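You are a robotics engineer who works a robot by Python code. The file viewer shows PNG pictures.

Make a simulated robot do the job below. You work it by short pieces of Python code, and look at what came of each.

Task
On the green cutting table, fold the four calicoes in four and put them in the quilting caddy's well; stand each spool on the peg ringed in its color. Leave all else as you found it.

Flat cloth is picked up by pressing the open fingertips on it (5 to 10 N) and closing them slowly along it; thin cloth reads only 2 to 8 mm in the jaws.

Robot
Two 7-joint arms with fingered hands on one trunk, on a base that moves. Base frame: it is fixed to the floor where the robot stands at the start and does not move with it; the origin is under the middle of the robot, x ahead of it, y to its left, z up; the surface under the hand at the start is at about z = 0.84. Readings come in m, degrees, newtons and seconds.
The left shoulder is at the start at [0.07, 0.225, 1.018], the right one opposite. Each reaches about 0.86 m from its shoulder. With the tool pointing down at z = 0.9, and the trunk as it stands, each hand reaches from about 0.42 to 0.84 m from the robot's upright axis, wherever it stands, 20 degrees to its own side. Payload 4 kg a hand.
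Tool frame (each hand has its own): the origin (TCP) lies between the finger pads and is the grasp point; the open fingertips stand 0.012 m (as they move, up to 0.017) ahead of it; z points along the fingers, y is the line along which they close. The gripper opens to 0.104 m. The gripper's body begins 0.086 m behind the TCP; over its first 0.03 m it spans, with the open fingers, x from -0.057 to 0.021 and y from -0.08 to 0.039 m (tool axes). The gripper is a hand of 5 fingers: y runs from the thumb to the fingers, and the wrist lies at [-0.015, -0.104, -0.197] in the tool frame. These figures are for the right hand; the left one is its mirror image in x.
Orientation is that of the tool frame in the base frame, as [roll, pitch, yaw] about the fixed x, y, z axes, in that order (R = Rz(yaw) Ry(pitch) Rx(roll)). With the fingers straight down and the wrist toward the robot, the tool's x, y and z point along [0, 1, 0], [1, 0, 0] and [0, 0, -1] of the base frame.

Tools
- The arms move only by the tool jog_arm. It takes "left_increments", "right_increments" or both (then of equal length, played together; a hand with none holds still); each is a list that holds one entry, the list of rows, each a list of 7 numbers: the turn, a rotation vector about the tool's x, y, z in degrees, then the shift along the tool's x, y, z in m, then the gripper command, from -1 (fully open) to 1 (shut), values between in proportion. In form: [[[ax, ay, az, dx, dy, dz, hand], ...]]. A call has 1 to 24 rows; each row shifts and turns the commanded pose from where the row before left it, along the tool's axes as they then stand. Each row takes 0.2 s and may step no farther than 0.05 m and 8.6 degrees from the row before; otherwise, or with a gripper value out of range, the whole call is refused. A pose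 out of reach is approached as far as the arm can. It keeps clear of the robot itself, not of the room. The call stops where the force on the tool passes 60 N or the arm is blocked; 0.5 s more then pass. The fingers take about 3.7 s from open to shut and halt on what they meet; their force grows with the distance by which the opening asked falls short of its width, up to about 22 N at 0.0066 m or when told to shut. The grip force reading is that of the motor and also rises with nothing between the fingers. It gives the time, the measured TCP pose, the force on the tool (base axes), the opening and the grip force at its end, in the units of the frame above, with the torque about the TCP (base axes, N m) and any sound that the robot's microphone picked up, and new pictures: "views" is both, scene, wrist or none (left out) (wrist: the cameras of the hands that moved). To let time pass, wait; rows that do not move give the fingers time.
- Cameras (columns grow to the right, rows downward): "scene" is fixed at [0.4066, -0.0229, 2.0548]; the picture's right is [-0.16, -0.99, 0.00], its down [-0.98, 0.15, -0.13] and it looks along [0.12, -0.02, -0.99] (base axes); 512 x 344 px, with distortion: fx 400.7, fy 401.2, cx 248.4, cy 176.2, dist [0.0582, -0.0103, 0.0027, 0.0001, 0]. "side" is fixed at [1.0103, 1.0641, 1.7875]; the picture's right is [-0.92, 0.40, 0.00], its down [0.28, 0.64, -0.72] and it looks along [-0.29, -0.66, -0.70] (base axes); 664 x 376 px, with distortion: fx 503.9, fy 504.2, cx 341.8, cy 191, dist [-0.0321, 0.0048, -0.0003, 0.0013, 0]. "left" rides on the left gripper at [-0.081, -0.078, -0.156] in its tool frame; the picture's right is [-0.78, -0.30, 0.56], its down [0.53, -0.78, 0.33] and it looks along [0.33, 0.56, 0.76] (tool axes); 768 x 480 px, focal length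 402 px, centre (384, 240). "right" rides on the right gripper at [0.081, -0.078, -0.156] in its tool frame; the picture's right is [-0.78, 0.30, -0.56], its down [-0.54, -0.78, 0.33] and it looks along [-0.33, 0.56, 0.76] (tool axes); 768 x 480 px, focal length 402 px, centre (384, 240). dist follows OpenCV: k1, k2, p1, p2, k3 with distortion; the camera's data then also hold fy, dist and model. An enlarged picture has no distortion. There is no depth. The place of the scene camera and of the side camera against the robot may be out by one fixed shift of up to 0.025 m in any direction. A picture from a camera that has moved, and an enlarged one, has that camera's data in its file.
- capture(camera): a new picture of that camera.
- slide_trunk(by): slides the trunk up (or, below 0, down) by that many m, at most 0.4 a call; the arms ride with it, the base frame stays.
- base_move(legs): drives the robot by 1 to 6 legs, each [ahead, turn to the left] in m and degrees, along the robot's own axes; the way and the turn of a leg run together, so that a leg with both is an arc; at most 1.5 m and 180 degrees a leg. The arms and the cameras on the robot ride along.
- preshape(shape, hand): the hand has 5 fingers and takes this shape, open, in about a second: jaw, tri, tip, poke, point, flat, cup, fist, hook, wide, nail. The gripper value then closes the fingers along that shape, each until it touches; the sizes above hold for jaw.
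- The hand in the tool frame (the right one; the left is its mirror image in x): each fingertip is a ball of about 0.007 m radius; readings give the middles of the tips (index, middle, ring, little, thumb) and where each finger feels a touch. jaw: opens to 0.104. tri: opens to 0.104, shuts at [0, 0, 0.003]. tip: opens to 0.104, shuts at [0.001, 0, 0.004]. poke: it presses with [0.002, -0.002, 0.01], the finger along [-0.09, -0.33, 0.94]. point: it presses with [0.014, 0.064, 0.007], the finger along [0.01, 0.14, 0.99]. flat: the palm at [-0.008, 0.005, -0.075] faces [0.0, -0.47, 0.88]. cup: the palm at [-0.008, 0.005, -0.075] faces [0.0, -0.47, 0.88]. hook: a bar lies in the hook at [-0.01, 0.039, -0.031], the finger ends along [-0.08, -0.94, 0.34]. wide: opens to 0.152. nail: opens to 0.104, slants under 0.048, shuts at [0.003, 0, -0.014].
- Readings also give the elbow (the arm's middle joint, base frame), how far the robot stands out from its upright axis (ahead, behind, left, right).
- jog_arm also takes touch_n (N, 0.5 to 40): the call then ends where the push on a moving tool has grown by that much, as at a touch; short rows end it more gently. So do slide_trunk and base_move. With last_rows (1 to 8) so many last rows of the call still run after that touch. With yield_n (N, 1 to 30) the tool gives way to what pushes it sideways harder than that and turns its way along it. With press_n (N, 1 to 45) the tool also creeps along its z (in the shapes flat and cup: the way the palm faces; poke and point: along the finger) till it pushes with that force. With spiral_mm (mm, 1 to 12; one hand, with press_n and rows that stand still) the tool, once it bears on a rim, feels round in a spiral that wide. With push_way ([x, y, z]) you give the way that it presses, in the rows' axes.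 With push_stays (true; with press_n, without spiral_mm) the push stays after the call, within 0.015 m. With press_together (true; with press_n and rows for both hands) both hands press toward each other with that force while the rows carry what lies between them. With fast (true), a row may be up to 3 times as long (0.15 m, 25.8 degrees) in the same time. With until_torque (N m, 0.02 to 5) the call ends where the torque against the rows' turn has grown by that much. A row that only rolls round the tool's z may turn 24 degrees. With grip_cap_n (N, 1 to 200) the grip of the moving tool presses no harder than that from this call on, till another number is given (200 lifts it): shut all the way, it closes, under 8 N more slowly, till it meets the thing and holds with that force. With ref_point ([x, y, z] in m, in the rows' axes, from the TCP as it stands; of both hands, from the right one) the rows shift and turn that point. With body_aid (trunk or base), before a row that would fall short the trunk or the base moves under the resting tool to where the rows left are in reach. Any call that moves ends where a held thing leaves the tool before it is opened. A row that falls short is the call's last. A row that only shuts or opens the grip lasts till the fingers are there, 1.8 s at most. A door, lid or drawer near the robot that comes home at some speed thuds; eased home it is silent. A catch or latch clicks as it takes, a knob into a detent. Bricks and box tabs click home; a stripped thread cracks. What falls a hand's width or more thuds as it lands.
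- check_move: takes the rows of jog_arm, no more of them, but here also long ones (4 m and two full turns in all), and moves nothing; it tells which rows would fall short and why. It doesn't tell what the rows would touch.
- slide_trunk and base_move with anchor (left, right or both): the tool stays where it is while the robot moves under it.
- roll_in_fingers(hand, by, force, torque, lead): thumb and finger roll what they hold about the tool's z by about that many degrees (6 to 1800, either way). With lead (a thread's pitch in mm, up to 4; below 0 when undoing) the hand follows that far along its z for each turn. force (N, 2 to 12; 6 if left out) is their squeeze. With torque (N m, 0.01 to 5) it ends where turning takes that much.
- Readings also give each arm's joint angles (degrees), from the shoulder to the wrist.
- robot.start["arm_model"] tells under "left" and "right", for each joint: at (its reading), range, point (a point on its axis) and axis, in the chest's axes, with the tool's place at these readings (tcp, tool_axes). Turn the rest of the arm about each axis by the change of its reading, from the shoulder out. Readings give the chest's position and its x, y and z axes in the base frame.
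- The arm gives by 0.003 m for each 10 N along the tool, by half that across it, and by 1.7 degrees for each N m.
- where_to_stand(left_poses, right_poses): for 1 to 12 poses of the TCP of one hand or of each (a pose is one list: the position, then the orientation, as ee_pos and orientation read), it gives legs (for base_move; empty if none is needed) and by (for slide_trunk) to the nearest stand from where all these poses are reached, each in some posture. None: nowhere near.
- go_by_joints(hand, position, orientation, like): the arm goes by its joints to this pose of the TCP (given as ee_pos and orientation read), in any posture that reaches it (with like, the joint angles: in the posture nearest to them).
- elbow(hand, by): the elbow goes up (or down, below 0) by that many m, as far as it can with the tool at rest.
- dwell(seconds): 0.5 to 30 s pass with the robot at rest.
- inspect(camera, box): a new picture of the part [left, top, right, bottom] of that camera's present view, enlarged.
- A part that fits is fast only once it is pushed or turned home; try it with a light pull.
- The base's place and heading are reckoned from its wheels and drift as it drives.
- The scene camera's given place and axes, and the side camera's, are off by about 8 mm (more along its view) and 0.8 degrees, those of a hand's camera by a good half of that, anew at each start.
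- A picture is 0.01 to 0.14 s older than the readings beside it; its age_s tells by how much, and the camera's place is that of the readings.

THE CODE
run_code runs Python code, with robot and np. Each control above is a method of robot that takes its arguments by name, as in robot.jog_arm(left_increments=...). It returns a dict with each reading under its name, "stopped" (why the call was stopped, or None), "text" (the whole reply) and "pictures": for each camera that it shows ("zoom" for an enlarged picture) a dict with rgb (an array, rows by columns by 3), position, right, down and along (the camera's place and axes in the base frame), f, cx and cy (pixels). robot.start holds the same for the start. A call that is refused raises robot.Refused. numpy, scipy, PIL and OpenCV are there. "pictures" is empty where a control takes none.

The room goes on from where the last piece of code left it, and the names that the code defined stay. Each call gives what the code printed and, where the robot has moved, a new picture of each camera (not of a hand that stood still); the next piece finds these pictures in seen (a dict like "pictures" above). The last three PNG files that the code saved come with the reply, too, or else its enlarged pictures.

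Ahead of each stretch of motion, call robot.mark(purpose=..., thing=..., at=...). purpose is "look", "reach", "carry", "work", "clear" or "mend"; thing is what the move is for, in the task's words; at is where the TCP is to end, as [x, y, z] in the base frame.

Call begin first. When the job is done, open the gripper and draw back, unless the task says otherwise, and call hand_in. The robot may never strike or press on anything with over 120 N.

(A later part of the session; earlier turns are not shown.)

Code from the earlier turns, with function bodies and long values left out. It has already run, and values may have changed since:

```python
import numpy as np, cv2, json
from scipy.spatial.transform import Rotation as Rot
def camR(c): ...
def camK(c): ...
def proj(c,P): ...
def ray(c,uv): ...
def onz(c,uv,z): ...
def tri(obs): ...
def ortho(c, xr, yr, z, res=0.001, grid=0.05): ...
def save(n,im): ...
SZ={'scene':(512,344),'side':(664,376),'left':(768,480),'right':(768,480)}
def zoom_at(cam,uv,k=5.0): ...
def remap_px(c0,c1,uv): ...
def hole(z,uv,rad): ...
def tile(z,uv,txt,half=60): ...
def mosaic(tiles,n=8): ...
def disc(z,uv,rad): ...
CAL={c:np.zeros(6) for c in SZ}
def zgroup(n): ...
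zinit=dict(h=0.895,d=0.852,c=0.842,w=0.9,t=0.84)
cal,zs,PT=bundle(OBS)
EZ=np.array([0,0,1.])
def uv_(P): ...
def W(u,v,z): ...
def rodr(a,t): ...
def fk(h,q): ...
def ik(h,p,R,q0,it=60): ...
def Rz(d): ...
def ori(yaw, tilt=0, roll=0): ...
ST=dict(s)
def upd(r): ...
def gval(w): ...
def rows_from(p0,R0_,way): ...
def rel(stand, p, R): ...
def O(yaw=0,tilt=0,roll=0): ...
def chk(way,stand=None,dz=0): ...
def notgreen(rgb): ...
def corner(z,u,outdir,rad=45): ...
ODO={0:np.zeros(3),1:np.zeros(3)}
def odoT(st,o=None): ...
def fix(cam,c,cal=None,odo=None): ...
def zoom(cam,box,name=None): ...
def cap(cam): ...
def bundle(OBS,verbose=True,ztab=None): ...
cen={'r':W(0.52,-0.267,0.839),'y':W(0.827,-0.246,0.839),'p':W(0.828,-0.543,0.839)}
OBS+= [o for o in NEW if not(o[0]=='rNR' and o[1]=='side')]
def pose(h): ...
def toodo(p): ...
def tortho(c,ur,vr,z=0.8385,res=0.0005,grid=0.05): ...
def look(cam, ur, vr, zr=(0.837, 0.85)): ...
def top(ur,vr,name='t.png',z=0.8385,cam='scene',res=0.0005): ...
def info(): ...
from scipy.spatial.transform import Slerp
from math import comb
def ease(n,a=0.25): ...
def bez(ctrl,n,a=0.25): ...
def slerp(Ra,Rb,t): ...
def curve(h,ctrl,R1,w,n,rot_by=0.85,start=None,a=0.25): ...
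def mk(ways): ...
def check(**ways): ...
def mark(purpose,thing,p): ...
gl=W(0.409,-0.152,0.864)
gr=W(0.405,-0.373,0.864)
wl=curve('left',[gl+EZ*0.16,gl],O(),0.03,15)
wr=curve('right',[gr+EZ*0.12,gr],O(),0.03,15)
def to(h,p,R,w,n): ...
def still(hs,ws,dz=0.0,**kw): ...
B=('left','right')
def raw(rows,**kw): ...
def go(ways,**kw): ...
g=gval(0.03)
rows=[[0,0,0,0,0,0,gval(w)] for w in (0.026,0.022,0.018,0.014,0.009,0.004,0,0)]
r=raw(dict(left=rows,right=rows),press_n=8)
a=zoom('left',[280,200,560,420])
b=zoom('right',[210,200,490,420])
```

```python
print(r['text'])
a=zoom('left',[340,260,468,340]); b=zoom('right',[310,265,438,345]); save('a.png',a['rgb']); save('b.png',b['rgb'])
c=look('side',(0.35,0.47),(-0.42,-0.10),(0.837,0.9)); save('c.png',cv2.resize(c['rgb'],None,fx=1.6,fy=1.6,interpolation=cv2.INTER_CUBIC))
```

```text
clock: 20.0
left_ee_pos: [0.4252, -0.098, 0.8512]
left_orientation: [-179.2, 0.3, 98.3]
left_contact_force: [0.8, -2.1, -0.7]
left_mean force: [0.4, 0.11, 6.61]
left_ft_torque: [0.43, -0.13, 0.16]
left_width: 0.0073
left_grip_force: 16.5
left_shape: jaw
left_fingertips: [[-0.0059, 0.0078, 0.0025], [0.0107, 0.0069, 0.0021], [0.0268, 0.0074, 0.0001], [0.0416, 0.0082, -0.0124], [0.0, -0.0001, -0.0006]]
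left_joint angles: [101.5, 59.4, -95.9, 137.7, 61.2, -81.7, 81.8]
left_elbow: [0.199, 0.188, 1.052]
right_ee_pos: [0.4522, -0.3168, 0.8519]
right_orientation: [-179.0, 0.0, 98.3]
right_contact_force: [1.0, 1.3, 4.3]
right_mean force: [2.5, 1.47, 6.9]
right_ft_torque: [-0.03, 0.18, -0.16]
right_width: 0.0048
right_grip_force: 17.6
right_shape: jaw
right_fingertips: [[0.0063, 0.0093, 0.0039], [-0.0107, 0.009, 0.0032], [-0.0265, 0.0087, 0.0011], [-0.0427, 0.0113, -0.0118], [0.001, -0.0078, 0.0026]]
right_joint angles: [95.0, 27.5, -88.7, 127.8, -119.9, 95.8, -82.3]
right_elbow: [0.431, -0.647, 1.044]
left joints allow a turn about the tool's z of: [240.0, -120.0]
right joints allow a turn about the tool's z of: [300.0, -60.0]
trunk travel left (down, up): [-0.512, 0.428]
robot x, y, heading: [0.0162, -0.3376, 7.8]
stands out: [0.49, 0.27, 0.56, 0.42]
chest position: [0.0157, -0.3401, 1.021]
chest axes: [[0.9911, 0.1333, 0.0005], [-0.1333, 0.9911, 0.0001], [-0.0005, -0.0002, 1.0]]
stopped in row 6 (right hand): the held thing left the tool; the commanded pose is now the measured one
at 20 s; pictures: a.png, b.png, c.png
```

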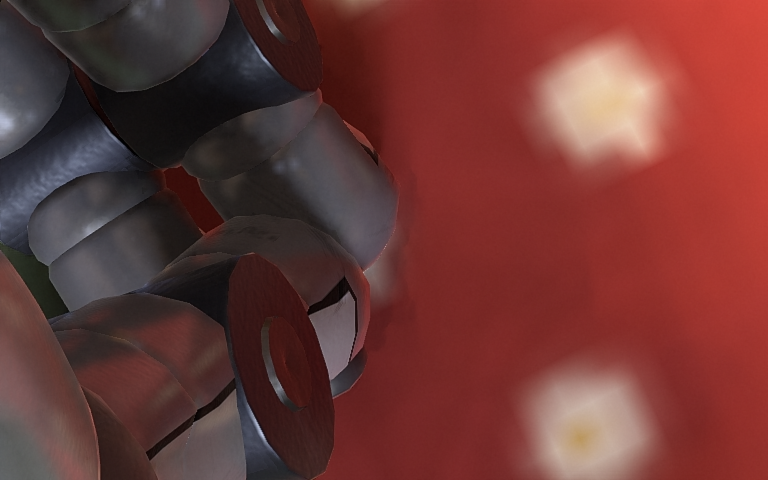

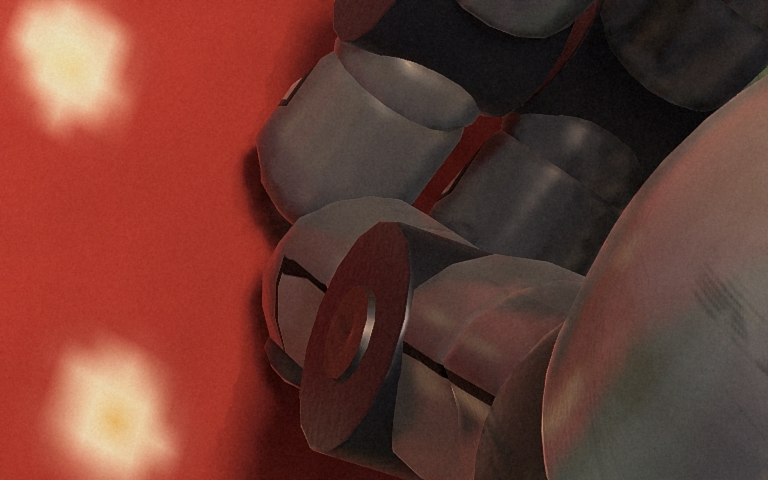

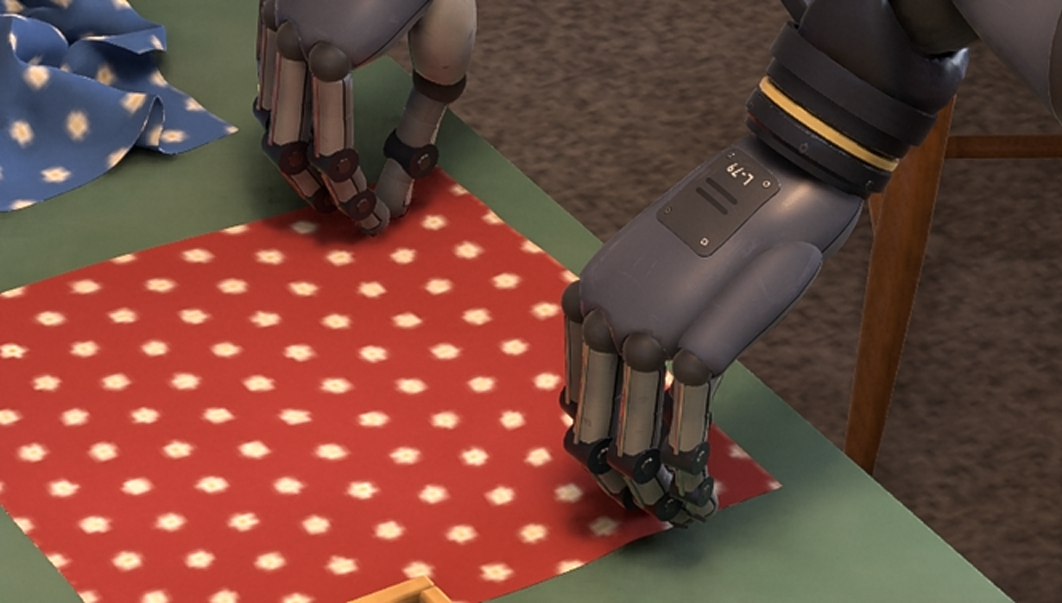

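```python
def tips():
    for h in B: print(h,np.array(ST[h+'_fingertips'])[[0,1,2,4]].round(4).tolist(),ST[h+'_orientation'],ST[h+'_ft_torque'])
mark('mend','red calico',W(0.412,-0.373,0.852))
w0=0.055
wl=to('left',W(0.414,-0.155,0.857),O(0,0),[0.0073,0.03],2); wr=to('right',W(0.410,-0.370,0.857),O(0,0),[0.0048,0.03],2)
wl+=[(W(0.416,-0.155,z),O(),gval(w0)) for z in (0.858,0.858,0.858,0.857,0.856,0.855,0.854)]; wr+=[(W(0.412,-0.370,z),O(),gval(w0)) for z in (0.858,0.858,0.858,0.857,0.856,0.855,0.854)]
r=go(dict(left=wl,right=wr)); info(); tips()
rows=[[0,0,0,0,0,0,gval(w0)]]*4
r=raw(dict(left=rows,right=rows),press_n=8); info(); tips()
```

```text
left uvz [ 0.4159 -0.1554  0.8534] F [-1.2, -1.6, 1.0] w 0.0546 g 0.0 q [101.5, 58.3, -95.7, 136.9, 60.8, -82.1, 82.0] elbow z 1.053
right uvz [ 0.4121 -0.3702  0.8525] F [0.6, 1.7, 4.3] w 0.0548 g 0.0 q [95.2, 27.0, -89.0, 126.8, -120.6, 95.6, -82.7] elbow z 1.045
stopped None clock 22.5
left [[-0.0059, 0.0339, 0.0032], [0.0109, 0.035, 0.004], [0.0284, 0.0352, -0.0002], [-0.0004, -0.036, 0.0029]] [-179.7, 0.0, 98.3] [0.31, -0.05, 0.16]
right [[0.0057, 0.034, 0.0036], [-0.0112, 0.0356, 0.0042], [-0.0276, 0.0349, 0.0], [0.0002, -0.0366, 0.0033]] [-179.7, 0.2, 98.3] [-0.26, 0.08, -0.21]
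left uvz [ 0.4157 -0.1557  0.8519] F [-1.8, -0.4, 7.7] w 0.0546 g 0.1 q [101.1, 58.3, -95.8, 137.1, 59.8, -82.0, 82.4] elbow z 1.052
right uvz [ 0.4117 -0.3699  0.8522] F [1.6, 1.9, 7.9] w 0.055 g 0.0 q [95.1, 26.9, -89.2, 127.1, -121.3, 95.7, -82.3] elbow z 1.044
stopped None clock 23.9
left [[-0.0059, 0.0339, 0.0032], [0.0109, 0.035, 0.004], [0.0284, 0.0352, -0.0002], [0.0001, -0.0359, 0.0018]] [179.8, 0.0, 98.4] [0.29, -0.2, 0.12]
right [[0.0059, 0.0351, 0.0026], [-0.0112, 0.0356, 0.0042], [-0.0276, 0.0349, 0.0], [0.0002, -0.0366, 0.0033]] [179.7, 0.2, 98.3] [-0.27, -0.04, -0.2]
at 24 s; pictures: scene, right, left, side
```

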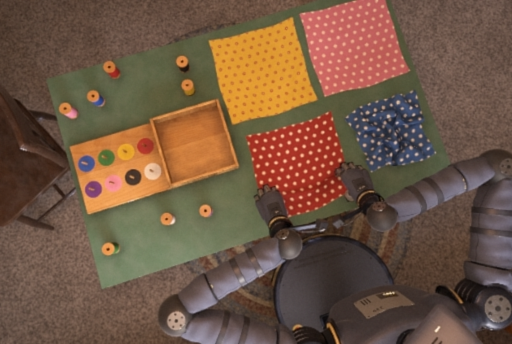

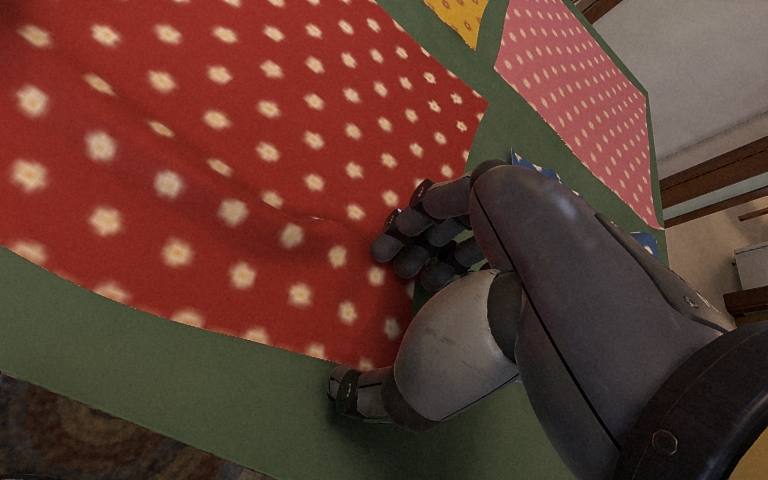

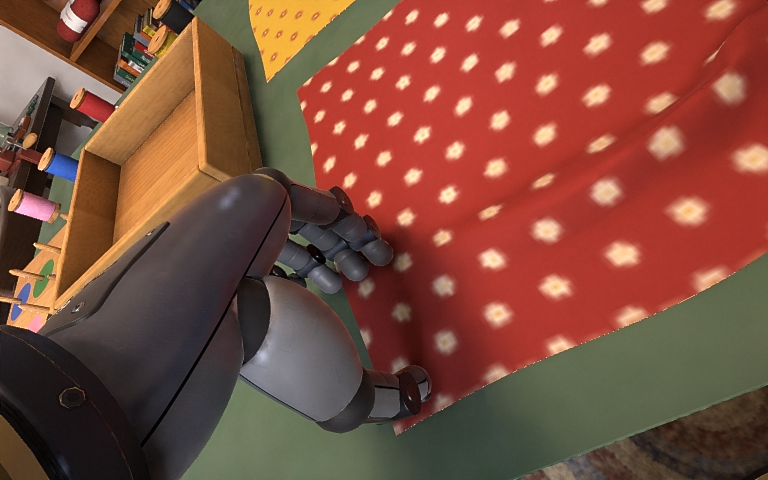

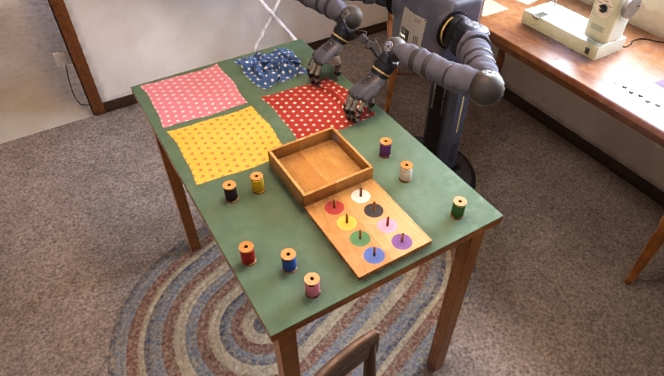

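```python
def tipsW(h):
    p,R=pose(h); return p+np.array(ST[h+'_fingertips'])@R.T
def wortho(h,ur,vr,z=0.8405,res=0.0004,grid=0.02):
    c=fix(h,cap(h)); im=tortho(c,ur,vr,z,res,grid)
    for t in tipsW(h):
        a,b=uv_(t); cv2.circle(im,(int((vr[1]-b)/res),int((ur[1]-a)/res)),int(0.007/res),(0,255,255),1)
    return im
save('a.png',np.hstack([wortho('left',(0.34,0.56),(-0.30,-0.09)),wortho('right',(0.34,0.56),(-0.44,-0.23))]))
c=look('side',(0.35,0.47),(-0.42,-0.10),(0.837,0.9)); save('c.png',cv2.resize(c['rgb'],None,fx=1.6,fy=1.6,interpolation=cv2.INTER_CUBIC))
```

```text
at 24 s; pictures: a.png, c.png
```

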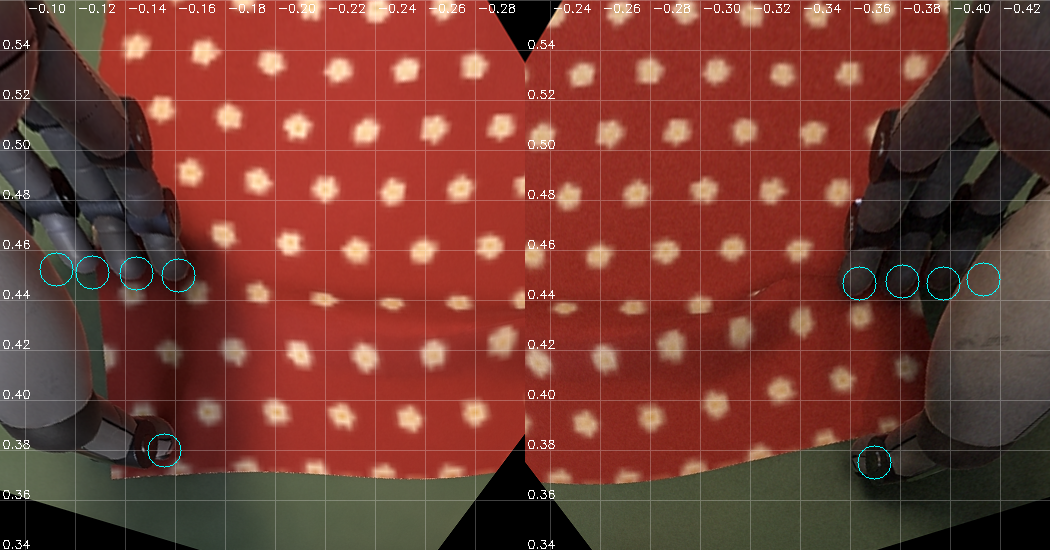

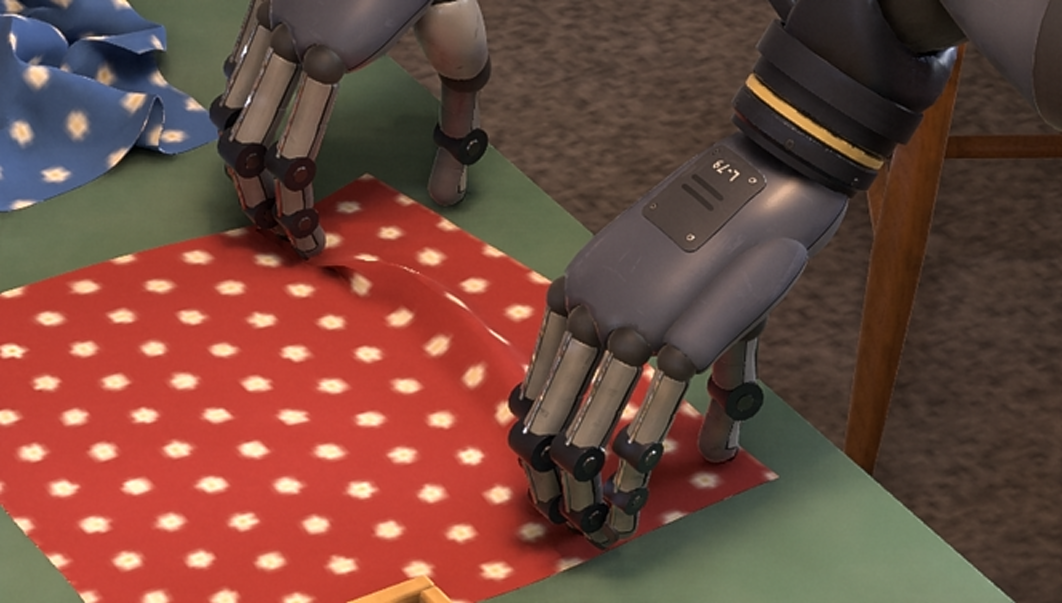

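```python
mark('mend','red calico',W(0.434,-0.368,0.852))
wr=[(W(u,v,z),O(0,0.5),gval(w0)) for u,v,z in ((0.412,-0.370,0.860),(0.420,-0.369,0.863),(0.431,-0.368,0.862),(0.434,-0.368,0.857),(0.434,-0.368,0.854))]
r=go(dict(right=wr))
rows=[[0,0,0,0,0,0,gval(w0)]]*3+[[0,0,0,0,0,0,gval(w)] for w in (0.051,0.047,0.043,0.039,0.035,0.031)]
r=raw(dict(left=rows,right=rows),press_n=8); info(); tips()
c=look('side',(0.35,0.47),(-0.42,-0.10),(0.837,0.9)); save('c.png',cv2.resize(c['rgb'],None,fx=1.6,fy=1.6,interpolation=cv2.INTER_CUBIC))
```

```text
> left_touch: [-, -, -, -, [-0.0032, -0.0249, 0.0119]]
  > right_touch: [[0.0104, 0.0162, 0.0112], -, -, -, -]
left uvz [ 0.4156 -0.1562  0.852 ] F [-0.4, -1.8, 8.9] w 0.0308 g 0.1 q [100.9, 58.4, -95.7, 137.1, 59.7, -81.9, 82.3] elbow z 1.051
right uvz [ 0.4346 -0.3683  0.8511] F [2.7, 1.9, 8.6] w 0.0238 g 1.1 q [94.7, 26.9, -89.6, 122.8, -122.2, 93.1, -85.7] elbow z 1.042
stopped None clock 28.8
left [[-0.0061, 0.0219, 0.0035], [0.011, 0.0218, 0.004], [0.027, 0.0228, 0.0009], [-0.0003, -0.0226, 0.0037]] [179.7, 0.1, 98.3] [0.44, -0.11, -0.01]
right [[0.0063, 0.0161, 0.0027], [-0.0113, 0.0186, 0.0032], [-0.0266, 0.0153, 0.0002], [0.0011, -0.0145, 0.0015]] [179.7, -0.1, 98.3] [-0.29, 0.29, -0.13]
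at 29 s; pictures: scene, right, left, side, c.png
```

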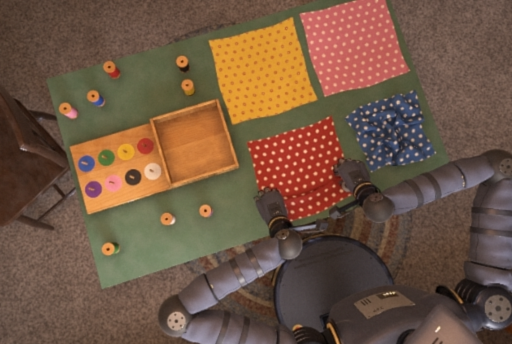

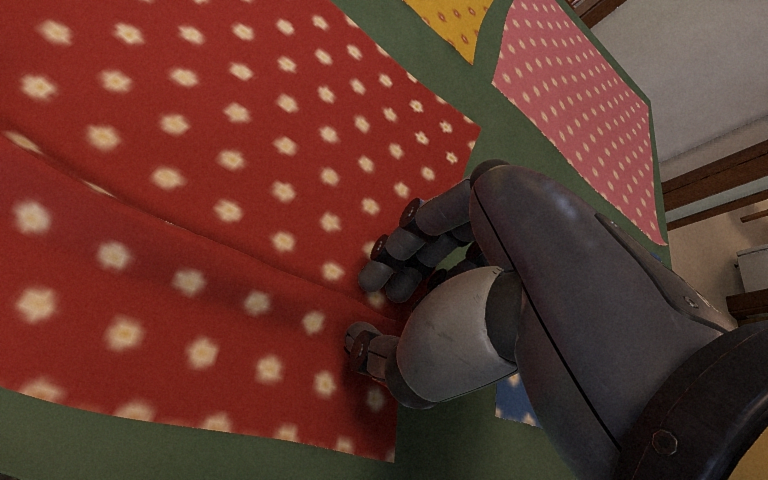

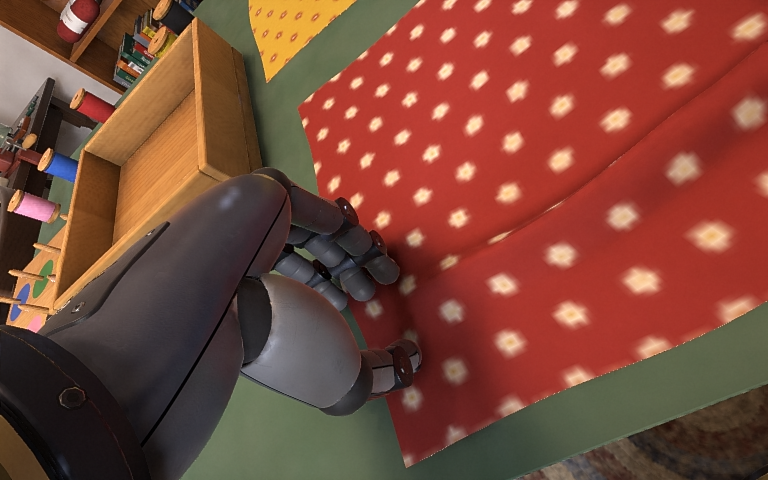

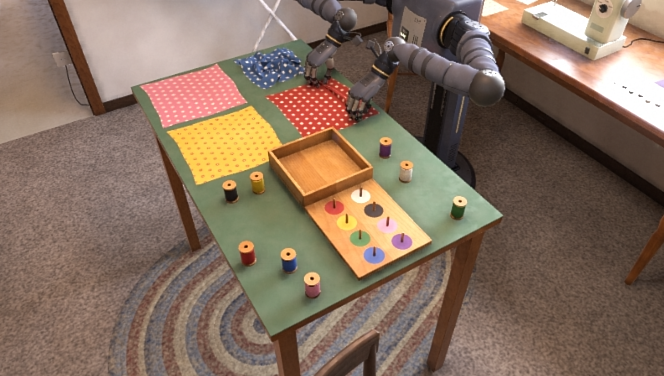

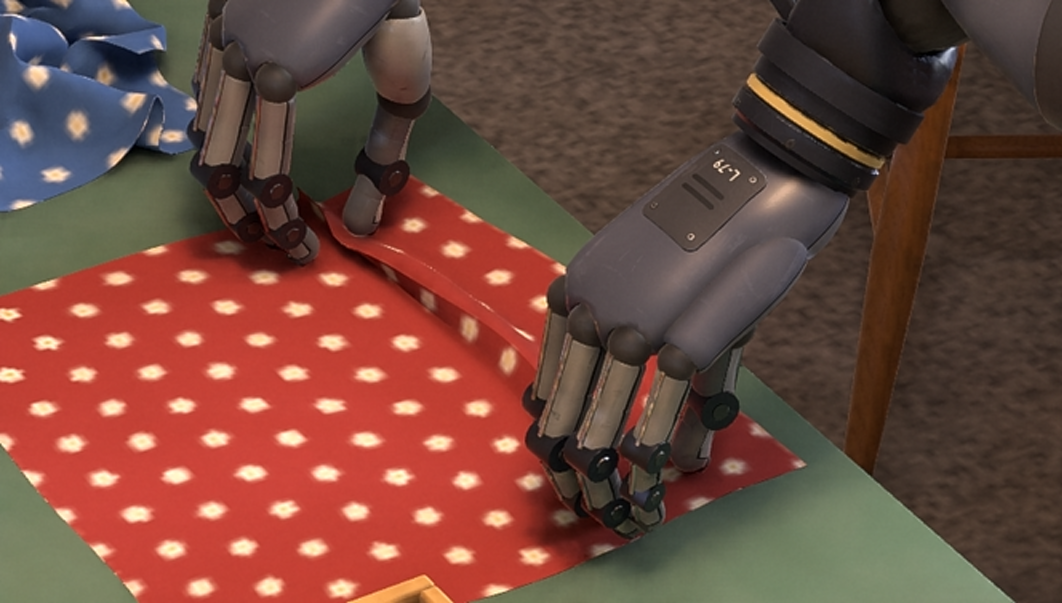

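```python
save('a.png',np.hstack([wortho('left',(0.33,0.68),(-0.30,-0.09),res=0.0005),wortho('right',(0.33,0.68),(-0.44,-0.23),res=0.0005)]))
c=top((0.33,0.72),(-0.46,-0.04),z=0.8405)
```

```text
at 29 s; pictures: a.png, t.png
```

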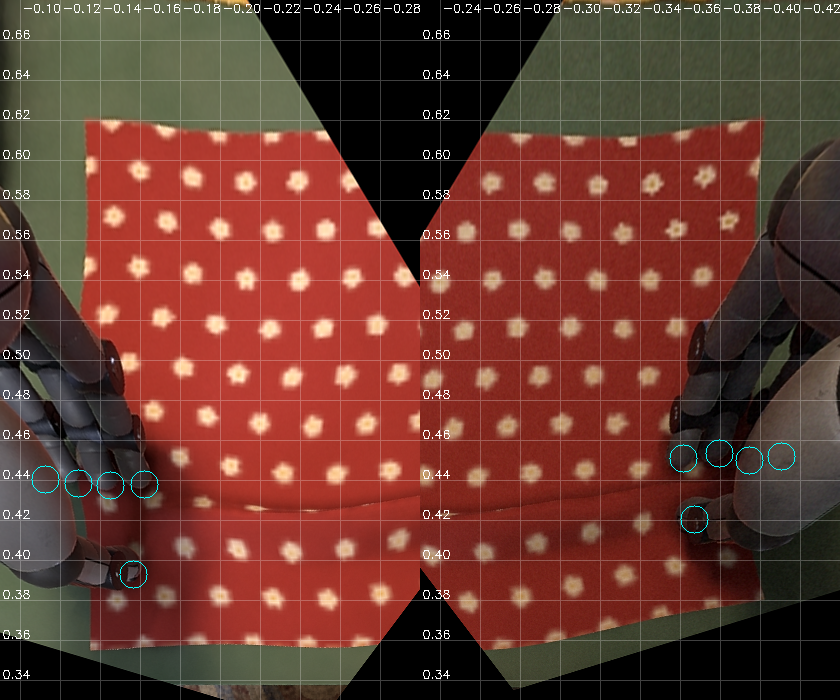

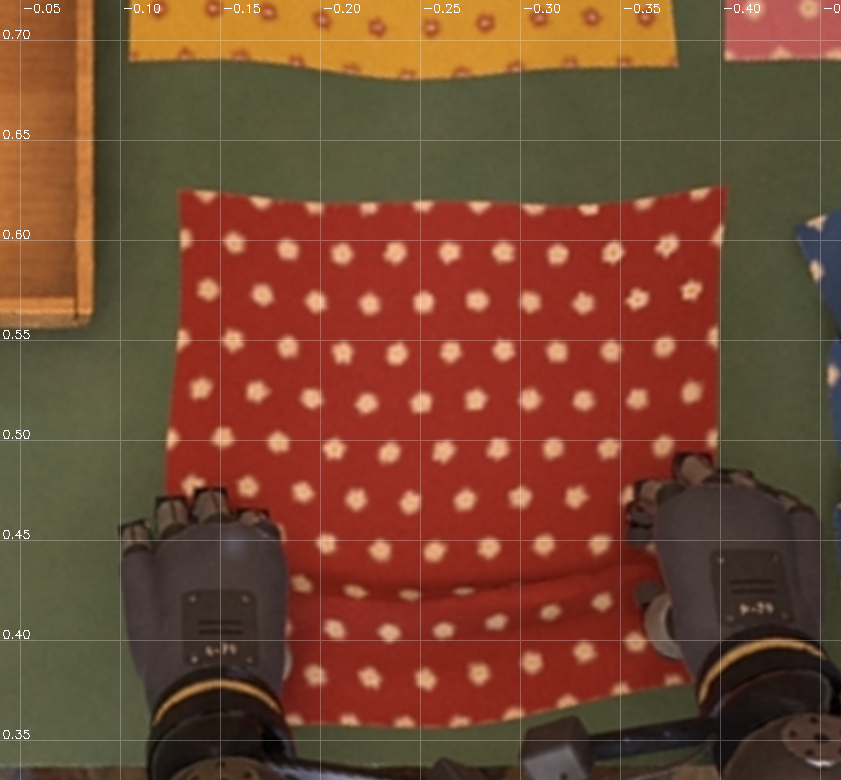

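```python
def zgroup(n):
    if n.startswith('h_'): return 'h'
    if n.startswith('d_'): return 'd'
    if n[0] in 'yprl' and n[1:3] in('NL','NR','FL','FR'): return 'c'
    if n[0]=='w' and len(n)==3: return 'w'
    if n[0]=='b' and len(n)==3: return 'd'
    if n[0]=='t' and len(n)==3: return 't'
    return n
def obs_corner(nm,cam,P,ctr,k=None):
    c0=fix(cam,cap(cam)); uv=proj(c0,P)[0]; Wd,H=SZ[cam]
    if not(8<uv[0]<Wd-8 and 8<uv[1]<H-8): return None
    z=zoom_at(cam,uv,k or (3 if cam in B else 5)); zf=fix(cam,z); u=proj(zf,P)[0]; o=u-proj(zf,P+0.1*(ctr-P))[0]
    h=corner(z,u,o); return (nm,cam,z,h)
def obs_hole(nm,cam):
    P=PT['h_'+nm]; c0=fix(cam,cap(cam)); uv=proj(c0,P)[0]; Wd,H=SZ[cam]
    if not(12<uv[0]<Wd-12 and 12<uv[1]<H-12): return None
    z=zoom_at(cam,uv,3 if cam in B else 5); zf=fix(cam,z); u=proj(zf,P)[0]
    return ('h_'+nm,cam,z,hole(z,u,0.013*zf['f']/np.linalg.norm(P-zf['position'])))
rc=W(0.5,-0.267,0.84)
NEW=[obs_corner('rFL2',c,W(0.624,-0.13,0.84),rc) for c in('scene','left')]+[obs_corner('rFR2',c,W(0.626,-0.403,0.84),rc) for c in('scene','side','right')]+[obs_corner('rNL2',c,W(0.357,-0.132,0.84),rc) for c in('side','left')]
NEW+=[obs_corner('yNL','left',PT['yNL'],cen['y']),obs_corner('yNR','right',PT['yNR'],cen['y']),obs_corner('pNL','right',PT['pNL'],cen['p'])]
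NEW+=[obs_hole(n,'left') for n in('red','blue','pink')]
NEW=[o for o in NEW if o]
save('m.png',mosaic([tile(o[2],o[3],o[1]+o[0]) for o in NEW]))
zs=bundle(OBS+NEW,ztab=0.8398)
```

```text
scene [-0.0305  1.2414 -1.052 ] [ 0.0613  0.0084 -0.2037]
side [-0.4179 -1.2567 -0.255 ] [-0.0654  0.0984 -0.3003]
left [-0.0015  0.6428 -0.7133] [-0.045   0.0186 -0.0198]
right [-1.3744  0.3611 -1.7299] [0.0284 0.0015 0.0148]
{0: (array([0., 0.]), np.float64(0.0)), 1: (array([-0.002, -0.068]), np.float64(-0.08327648142390082))}
{'c': 0.7775, 'd': 0.7916, 'h': 0.8343, 't': 0.7754, 'w': 0.8402}
rms mm 15.016612786969226
h_blue scene 0 [-2.1423 -1.5254]
h_pink scene 0 [-6.1499 36.406 ]
h_green scene 0 [-2.5217 -0.368 ]
h_blue side 0 [-1.7774  2.8276]
h_pink side 0 [37.8586 -2.2915]
h_purple side 0 [-2.3389  0.0402]
h_blue left 0 [-3.5245  0.856 ]
h_pink left 0 [ 0.2035 30.8815]
rNL scene 0 [-0.0849  2.1578]
wNL scene 0 [-2.7109 -0.6493]
tNL scene 0 [-1.8502  0.3612]
yFR side 0 [ 1.4405 -2.2984]
yNR side 0 [1.8457 0.3938]
pFL side 0 [ 2.0614 -1.2238]
pNL side 0 [2.2209 0.3525]
pFR side 0 [-0.2591 -2.17  ]
wNR side 0 [-0.2946  4.6367]
tNL side 0 [-0.6193 -3.9721]
wNL left 0 [ 2.926  -0.4623]
tFL left 0 [-4.8384 -1.263 ]
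wFR right 0 [4.3073 0.0609]
yNL right 0 [ 4.8206 -0.3235]
rFL right 0 [7.0185 1.1594]
yNL right 1 [-6.779  -2.2383]
rFL right 1 [-5.8637 -2.3634]
pNL right 1 [ 1.5614 -1.8679]
yNL left 1 [-1.2301 -2.3333]
rFL left 1 [-0.4613 -3.4573]
h_green left 1 [ 0.3312 -1.8998]
h_red left 1 [1.8254 0.5744]
rFL2 scene 1 [-66.6749 -37.2628]
rFL2 left 1 [27.0374  0.6356]
rFR2 scene 1 [  0.612  -26.3155]
rFR2 side 1 [-26.4867   3.0158]
rFR2 right 1 [-21.4397  22.7487]
rNL2 side 1 [23.4762 25.594 ]
rNL2 left 1 [22.5001 -2.5517]
yNL left 1 [74.6315  2.873 ]
yNR right 1 [-34.1993  36.4309]
pNL right 1 [-33.1974  35.43  ]
h_red left 1 [-15.2439 -20.3292]
h_blue left 1 [-85.3702  73.8771]
h_pink left 1 [  47.3298 -118.8048]
at 29 s; pictures: m.png
```

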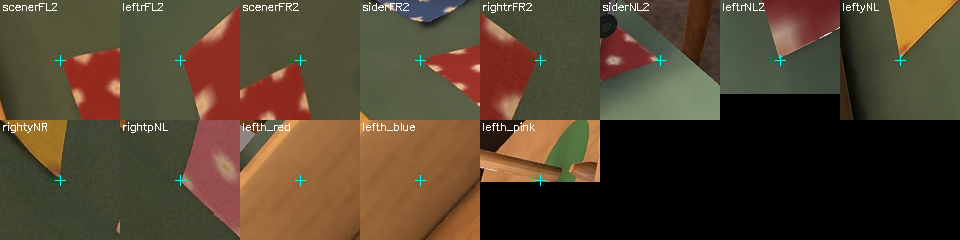

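```python
NEW=[o for o in NEW if not o[0].startswith('h_')]
for c in CAL: CAL[c]=np.zeros(6)
ODO[1]=np.zeros(3)
zs=bundle(OBS,False)
zinit.update(h=0.891,d=0.856,c=0.841,w=0.896,t=0.84)
zs=bundle(OBS+NEW,ztab=0.8398)
for n in('rFL2','rFR2','rNL2'): print(n,uv_(PT[n]))
```

```text
scene [ 0.6086 -0.4003 -0.4464] [-0.0171  0.0154  0.0042]
side [ 0.0836 -0.4159  0.1005] [ 0.0003  0.0147 -0.0041]
left [ 0.0948  0.0901 -0.0278] [-0.002  -0.002  -0.0064]
right [0.0739 0.2199 0.0829] [ 0.0024 -0.0007 -0.0027]
{0: (array([0., 0.]), np.float64(0.0)), 1: (array([0.0004, 0.0047]), np.float64(-0.3388216831043179))}
{'c': 0.8404, 'd': 0.8566, 'h': 0.8911, 't': 0.8394, 'w': 0.8964}
rms mm 0.3397126174327038
yFL side 0 [-0.5177  1.8798]
rFL2 [ 0.6248 -0.131 ]
rFR2 [ 0.6267 -0.4086]
rNL2 [ 0.3533 -0.1331]
at 29 s; pictures: none, as the robot has not moved
```

```python
OBS+=NEW
mark('mend','red calico',W(0.484,-0.377,0.853))
ways={}
for h,v in(('left',-0.150),('right',-0.377)):
    p,R=pose(h); w=ST[h+'_width']; g=W(0.484,v,0.855)
    ways[h]=curve(h,[p+EZ*0.03,g+EZ*0.03,g],O(0,2),[w,w]+[0.055]*7,9)
r=go(ways); info(); tips()
def gather(ws,w_start,dtilt=0.0,adv=1.0):
    rows=[]; wp=w_start
    for w in ws:
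        rows.append([-dtilt/len(ws),0,0,0,adv*(wp-w)/2,0,gval(w)]); wp=w
    return rows
rows=[[0,0,0,0,0,0,gval(0.055)]]*3+gather([0.051,0.047,0.043,0.039,0.035,0.031],0.055,1.0)
r=raw(dict(left=rows,right=rows),press_n=6); info(); tips()
def sideview(ur,vr,zr=(0.837,0.9),name='c.png'):
    c=look('side',ur,vr,zr); save(name,cv2.resize(c['rgb'],None,fx=1.6,fy=1.6,interpolation=cv2.INTER_CUBIC)); return c
c=sideview((0.42,0.55),(-0.42,-0.10))
```

```text
left uvz [ 0.4842 -0.1498  0.8525] F [-1.1, -2.0, 7.6] w 0.0552 g 0.1 q [100.5, 55.2, -96.7, 124.1, 59.5, -75.8, 74.3] elbow z 1.05
right uvz [ 0.4831 -0.377   0.8526] F [0.5, 1.2, 4.7] w 0.0543 g 0.0 q [94.5, 28.2, -89.9, 115.3, -123.8, 88.0, -92.8] elbow z 1.039
stopped None clock 31.2
left [[-0.0059, 0.0352, 0.0039], [0.0115, 0.0352, 0.004], [0.0282, 0.035, 0.001], [0.0013, -0.0358, 0.0034]] [178.7, 0.0, 98.2] [0.3, -0.03, 0.12]
right [[0.0065, 0.0354, 0.0037], [-0.011, 0.0352, 0.0042], [-0.0284, 0.0354, 0.0003], [-0.0006, -0.0346, 0.0031]] [178.5, -0.3, 98.3] [-0.07, 0.27, -0.19]
  > right_touch: [-, -, -, -, [0.0051, -0.0187, 0.0103]]
left uvz [ 0.4961 -0.1502  0.8528] F [0.4, -3.0, 4.8] w 0.0319 g 0.1 q [99.9, 54.6, -96.5, 122.3, 58.5, -74.7, 73.5] elbow z 1.049
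right uvz [ 0.4962 -0.3772  0.8516] F [1.2, 2.3, 6.5] w 0.029 g 0.1 q [94.3, 27.9, -90.4, 113.7, -125.6, 86.8, -93.6] elbow z 1.038
stopped None clock 33.5
left [[-0.0059, 0.0225, 0.0024], [0.0109, 0.0227, 0.0038], [0.0273, 0.0233, 0.0001], [-0.0007, -0.0205, 0.0019]] [177.8, 0.1, 98.0] [0.43, -0.03, 0.09]
right [[0.0063, 0.0208, 0.0027], [-0.0103, 0.0221, 0.0034], [-0.0287, 0.0227, 0.0004], [0.0005, -0.015, 0.0012]] [177.1, -0.2, 98.3] [-0.2, 0.25, -0.23]
at 34 s; pictures: scene, right, left, side, c.png
```

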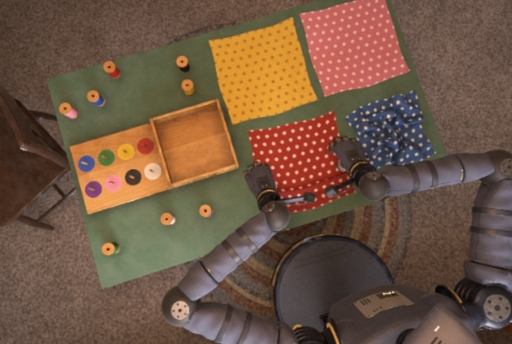

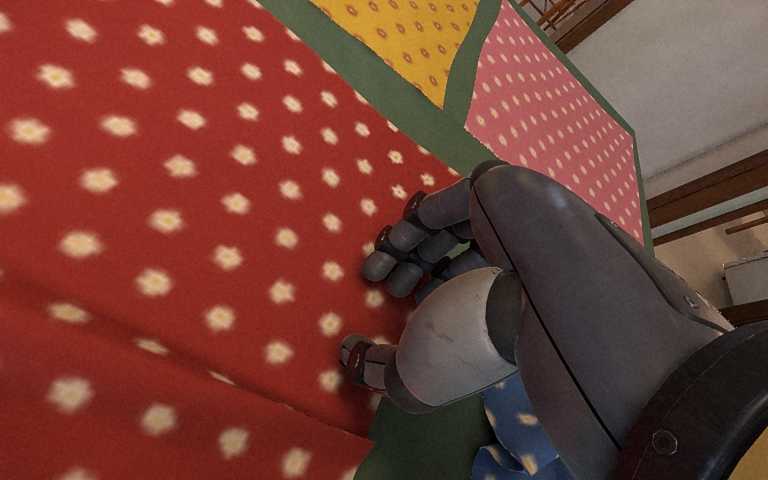

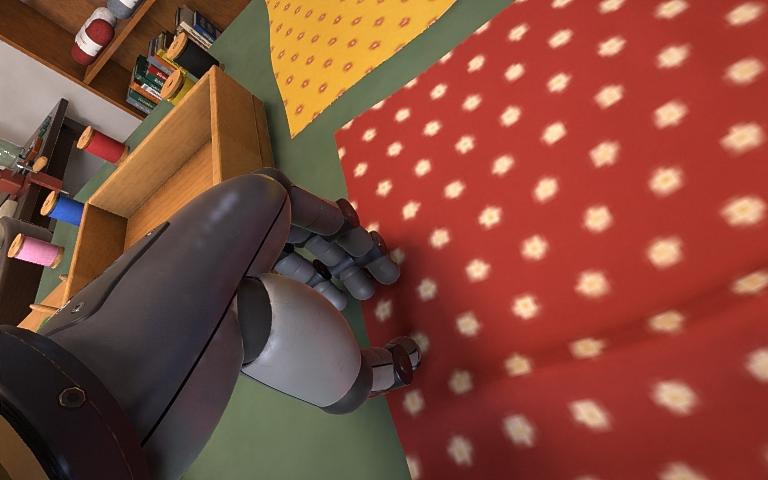

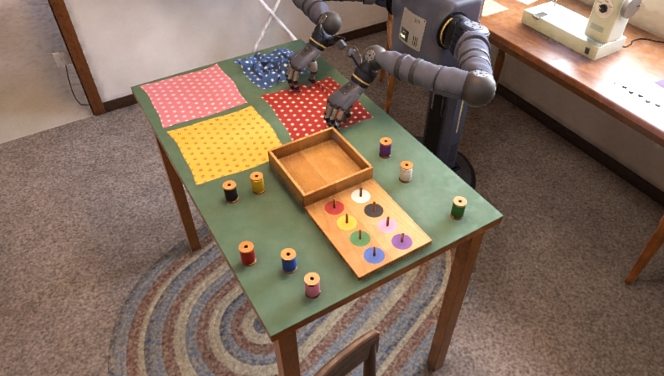

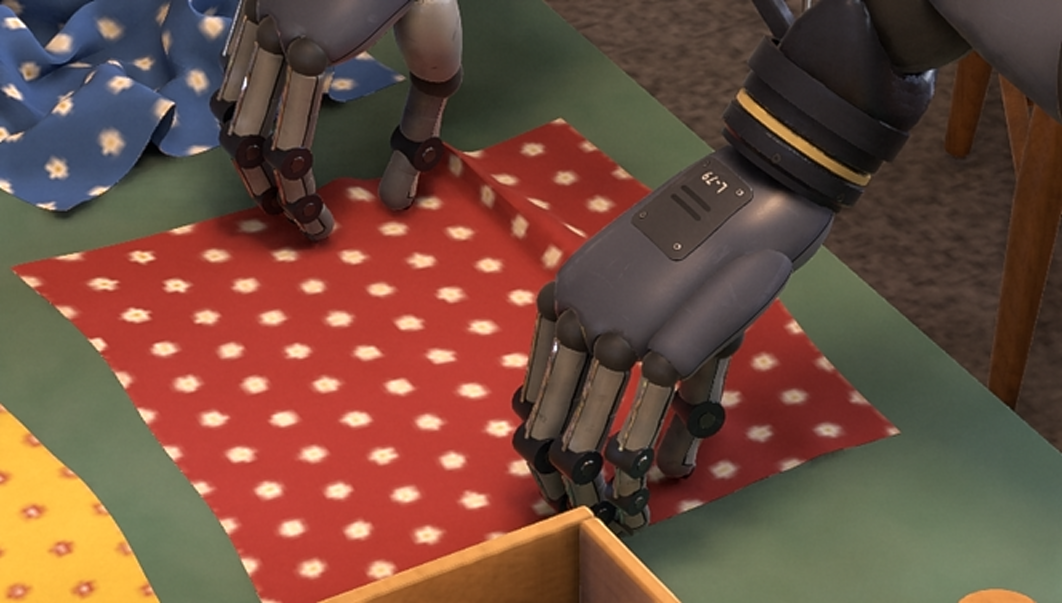

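```python
save('a.png',np.hstack([wortho('left',(0.36,0.70),(-0.30,-0.09),res=0.0005),wortho('right',(0.36,0.70),(-0.44,-0.23),res=0.0005)]))
c=top((0.33,0.72),(-0.46,-0.04),z=0.8405)
```

```text
at 34 s; pictures: a.png, t.png
```

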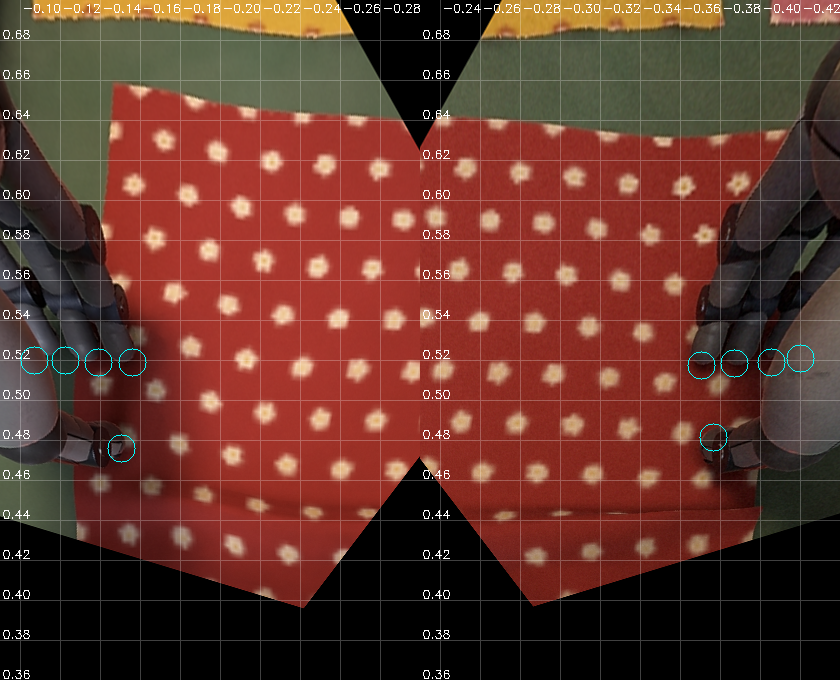

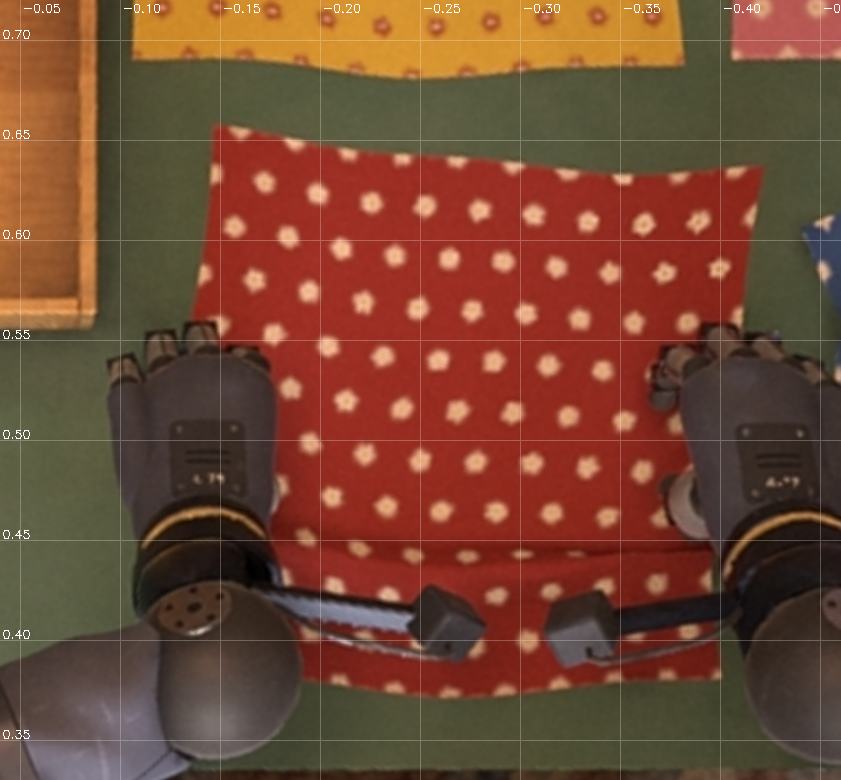

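```python
c=look('side',(0.43,0.53),(-0.41,-0.35),(0.84,0.86)); save('a.png',cv2.resize(c['rgb'],None,fx=1.6,fy=1.6,interpolation=cv2.INTER_CUBIC))
b=zoom('right',[260,240,460,480]); save('b.png',b['rgb'])
b=zoom('right',[470,370,620,480]); save('c.png',b['rgb'])
```

```text
at 34 s; pictures: a.png, b.png, c.png
```

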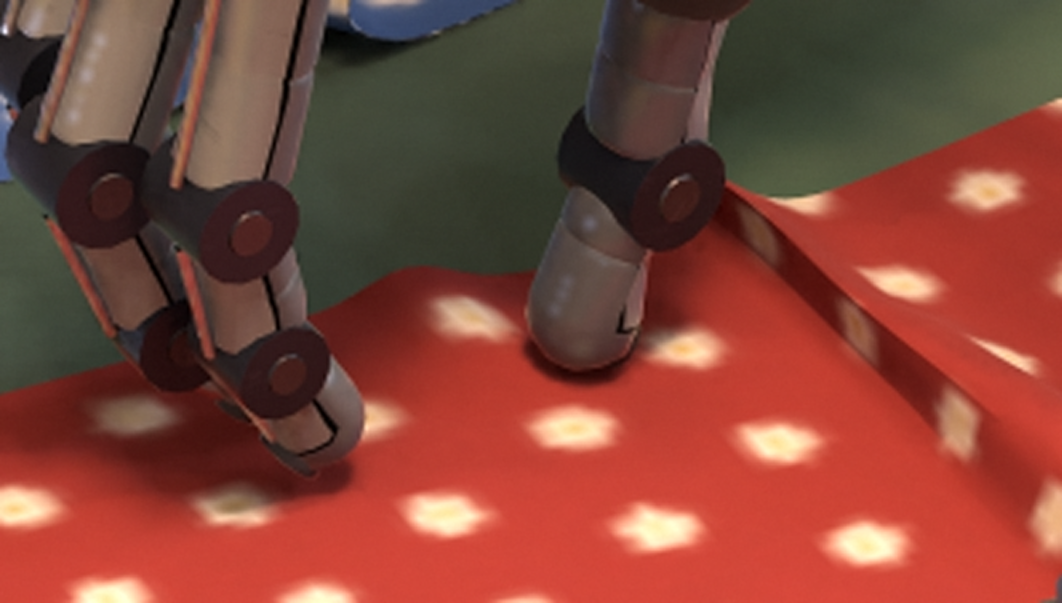

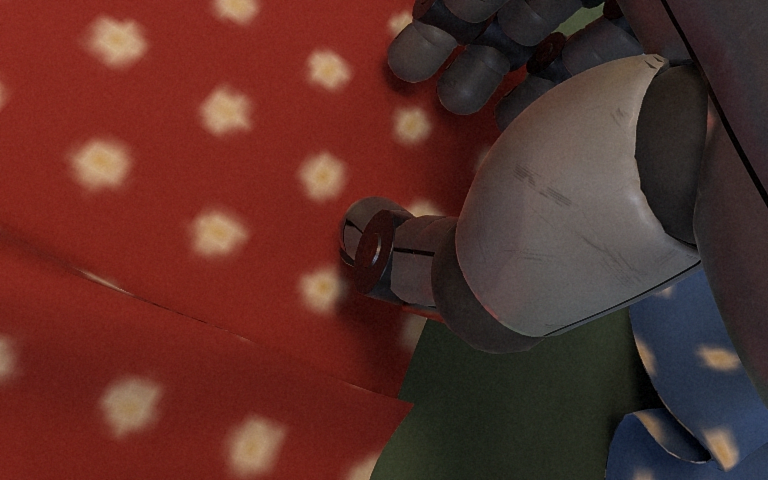

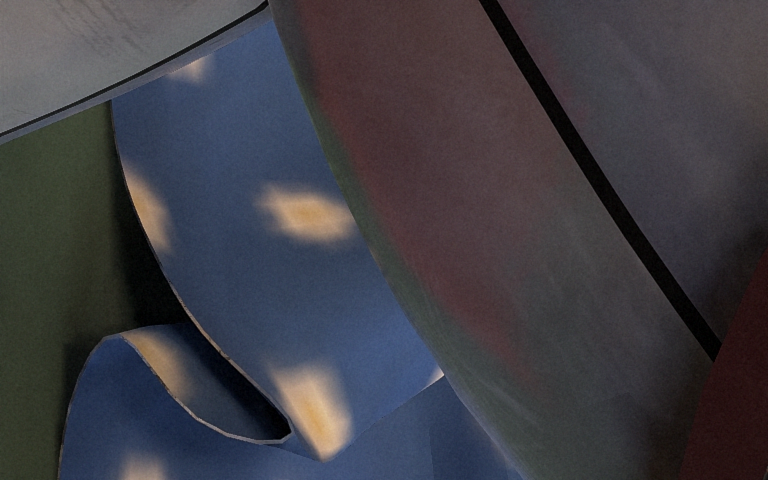

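```python
mark('mend','red calico',W(0.504,-0.380,0.853))
G0={'left':W(0.519,-0.157,0.86),'right':W(0.504,-0.380,0.86)}
ways={}
for h in B:
    p,R=pose(h); w=ST[h+'_width']; g=G0[h]
    ways[h]=[(p+EZ*0.012,R,gval(w))]+[(p+(g-p)*t+EZ*z,slerp(R,O(-4,0),t),-1.0) for t,z in zip(np.linspace(0.1,1,12),[0.022,0.024,0.024,0.024,0.024,0.024,0.023,0.022,0.020,0.016,0.012,0.008])]
r=go(ways); info(); tips()
ways={h:to(h,G0[h]-EZ*0.006,O(-4,0),0.104,3) for h in B}
r=go(ways); info(); tips()
rows=[[0,0,0,0,0,0,-1]]*3+gather(list(np.arange(0.1005,0.064,-0.0035)),0.104)
r=raw(dict(left=rows,right=rows),press_n=7); info(); tips()
c=sideview((0.42,0.6),(-0.42,-0.10))
```

```text
left uvz [ 0.5194 -0.1563  0.865 ] F [-1.6, 0.4, 0.5] w 0.097 g 0.1 q [100.7, 52.0, -95.5, 115.6, 63.7, -72.1, 65.4] elbow z 1.056
right uvz [ 0.5038 -0.3797  0.8657] F [0.5, 0.7, 0.6] w 0.1036 g 0.0 q [95.7, 26.4, -88.9, 109.4, -120.6, 89.5, -93.6] elbow z 1.048
stopped None clock 37.3
left [[-0.0049, 0.0586, 0.0032], [0.0107, 0.0591, 0.0038], [0.0286, 0.0591, 0.0002], [0.0, -0.0588, 0.0023]] [179.6, 0.1, 94.3] [-0.02, -0.08, 0.12]
right [[0.0067, 0.0577, 0.0037], [-0.0109, 0.059, 0.0037], [-0.028, 0.0582, 0.0], [0.0003, -0.0605, 0.0024]] [-179.7, 0.0, 94.0] [-0.02, 0.22, 0.02]
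left uvz [ 0.5187 -0.1574  0.8541] F [-0.4, -1.9, 1.5] w 0.097 g 0.0 q [99.5, 51.8, -95.9, 115.6, 62.7, -71.6, 66.0] elbow z 1.052
right uvz [ 0.5039 -0.3804  0.8539] F [0.5, 0.2, 1.0] w 0.1036 g 0.0 q [94.7, 26.5, -89.9, 109.9, -122.4, 88.9, -92.7] elbow z 1.042
stopped None clock 38.5
left [[-0.0049, 0.0586, 0.0032], [0.0107, 0.0591, 0.0038], [0.0286, 0.0591, 0.0002], [0.0, -0.0588, 0.0023]] [-179.9, 0.0, 94.3] [0.34, 0.16, 0.3]
right [[0.0067, 0.0577, 0.0037], [-0.0109, 0.059, 0.0037], [-0.028, 0.0582, 0.0], [0.0, -0.0589, 0.0006]] [179.9, 0.2, 94.0] [0.01, 0.21, 0.05]
left uvz [ 0.5369 -0.1583  0.852 ] F [-2.8, 0.7, 5.3] w 0.0682 g 5.1 q [98.4, 49.9, -95.7, 111.6, 62.2, -70.4, 64.2] elbow z 1.049
right uvz [ 0.5225 -0.3811  0.8519] F [1.3, 1.1, 4.2] w 0.0651 g 0.0 q [94.3, 25.9, -90.3, 106.0, -123.1, 86.7, -95.3] elbow z 1.04
stopped None clock 41.9
left [[-0.0055, 0.0413, 0.0039], [0.011, 0.0386, 0.0037], [0.0268, 0.0399, 0.0003], [0.0002, -0.0431, 0.0032]] [179.7, -0.2, 94.3] [0.04, -0.23, -0.1]
right [[0.0061, 0.0399, 0.0042], [-0.0114, 0.0398, 0.0043], [-0.0265, 0.0405, 0.0004], [-0.0005, -0.0415, 0.0031]] [179.6, 0.1, 94.0] [-0.2, 0.17, -0.13]
at 42 s; pictures: scene, right, left, side, c.png
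```

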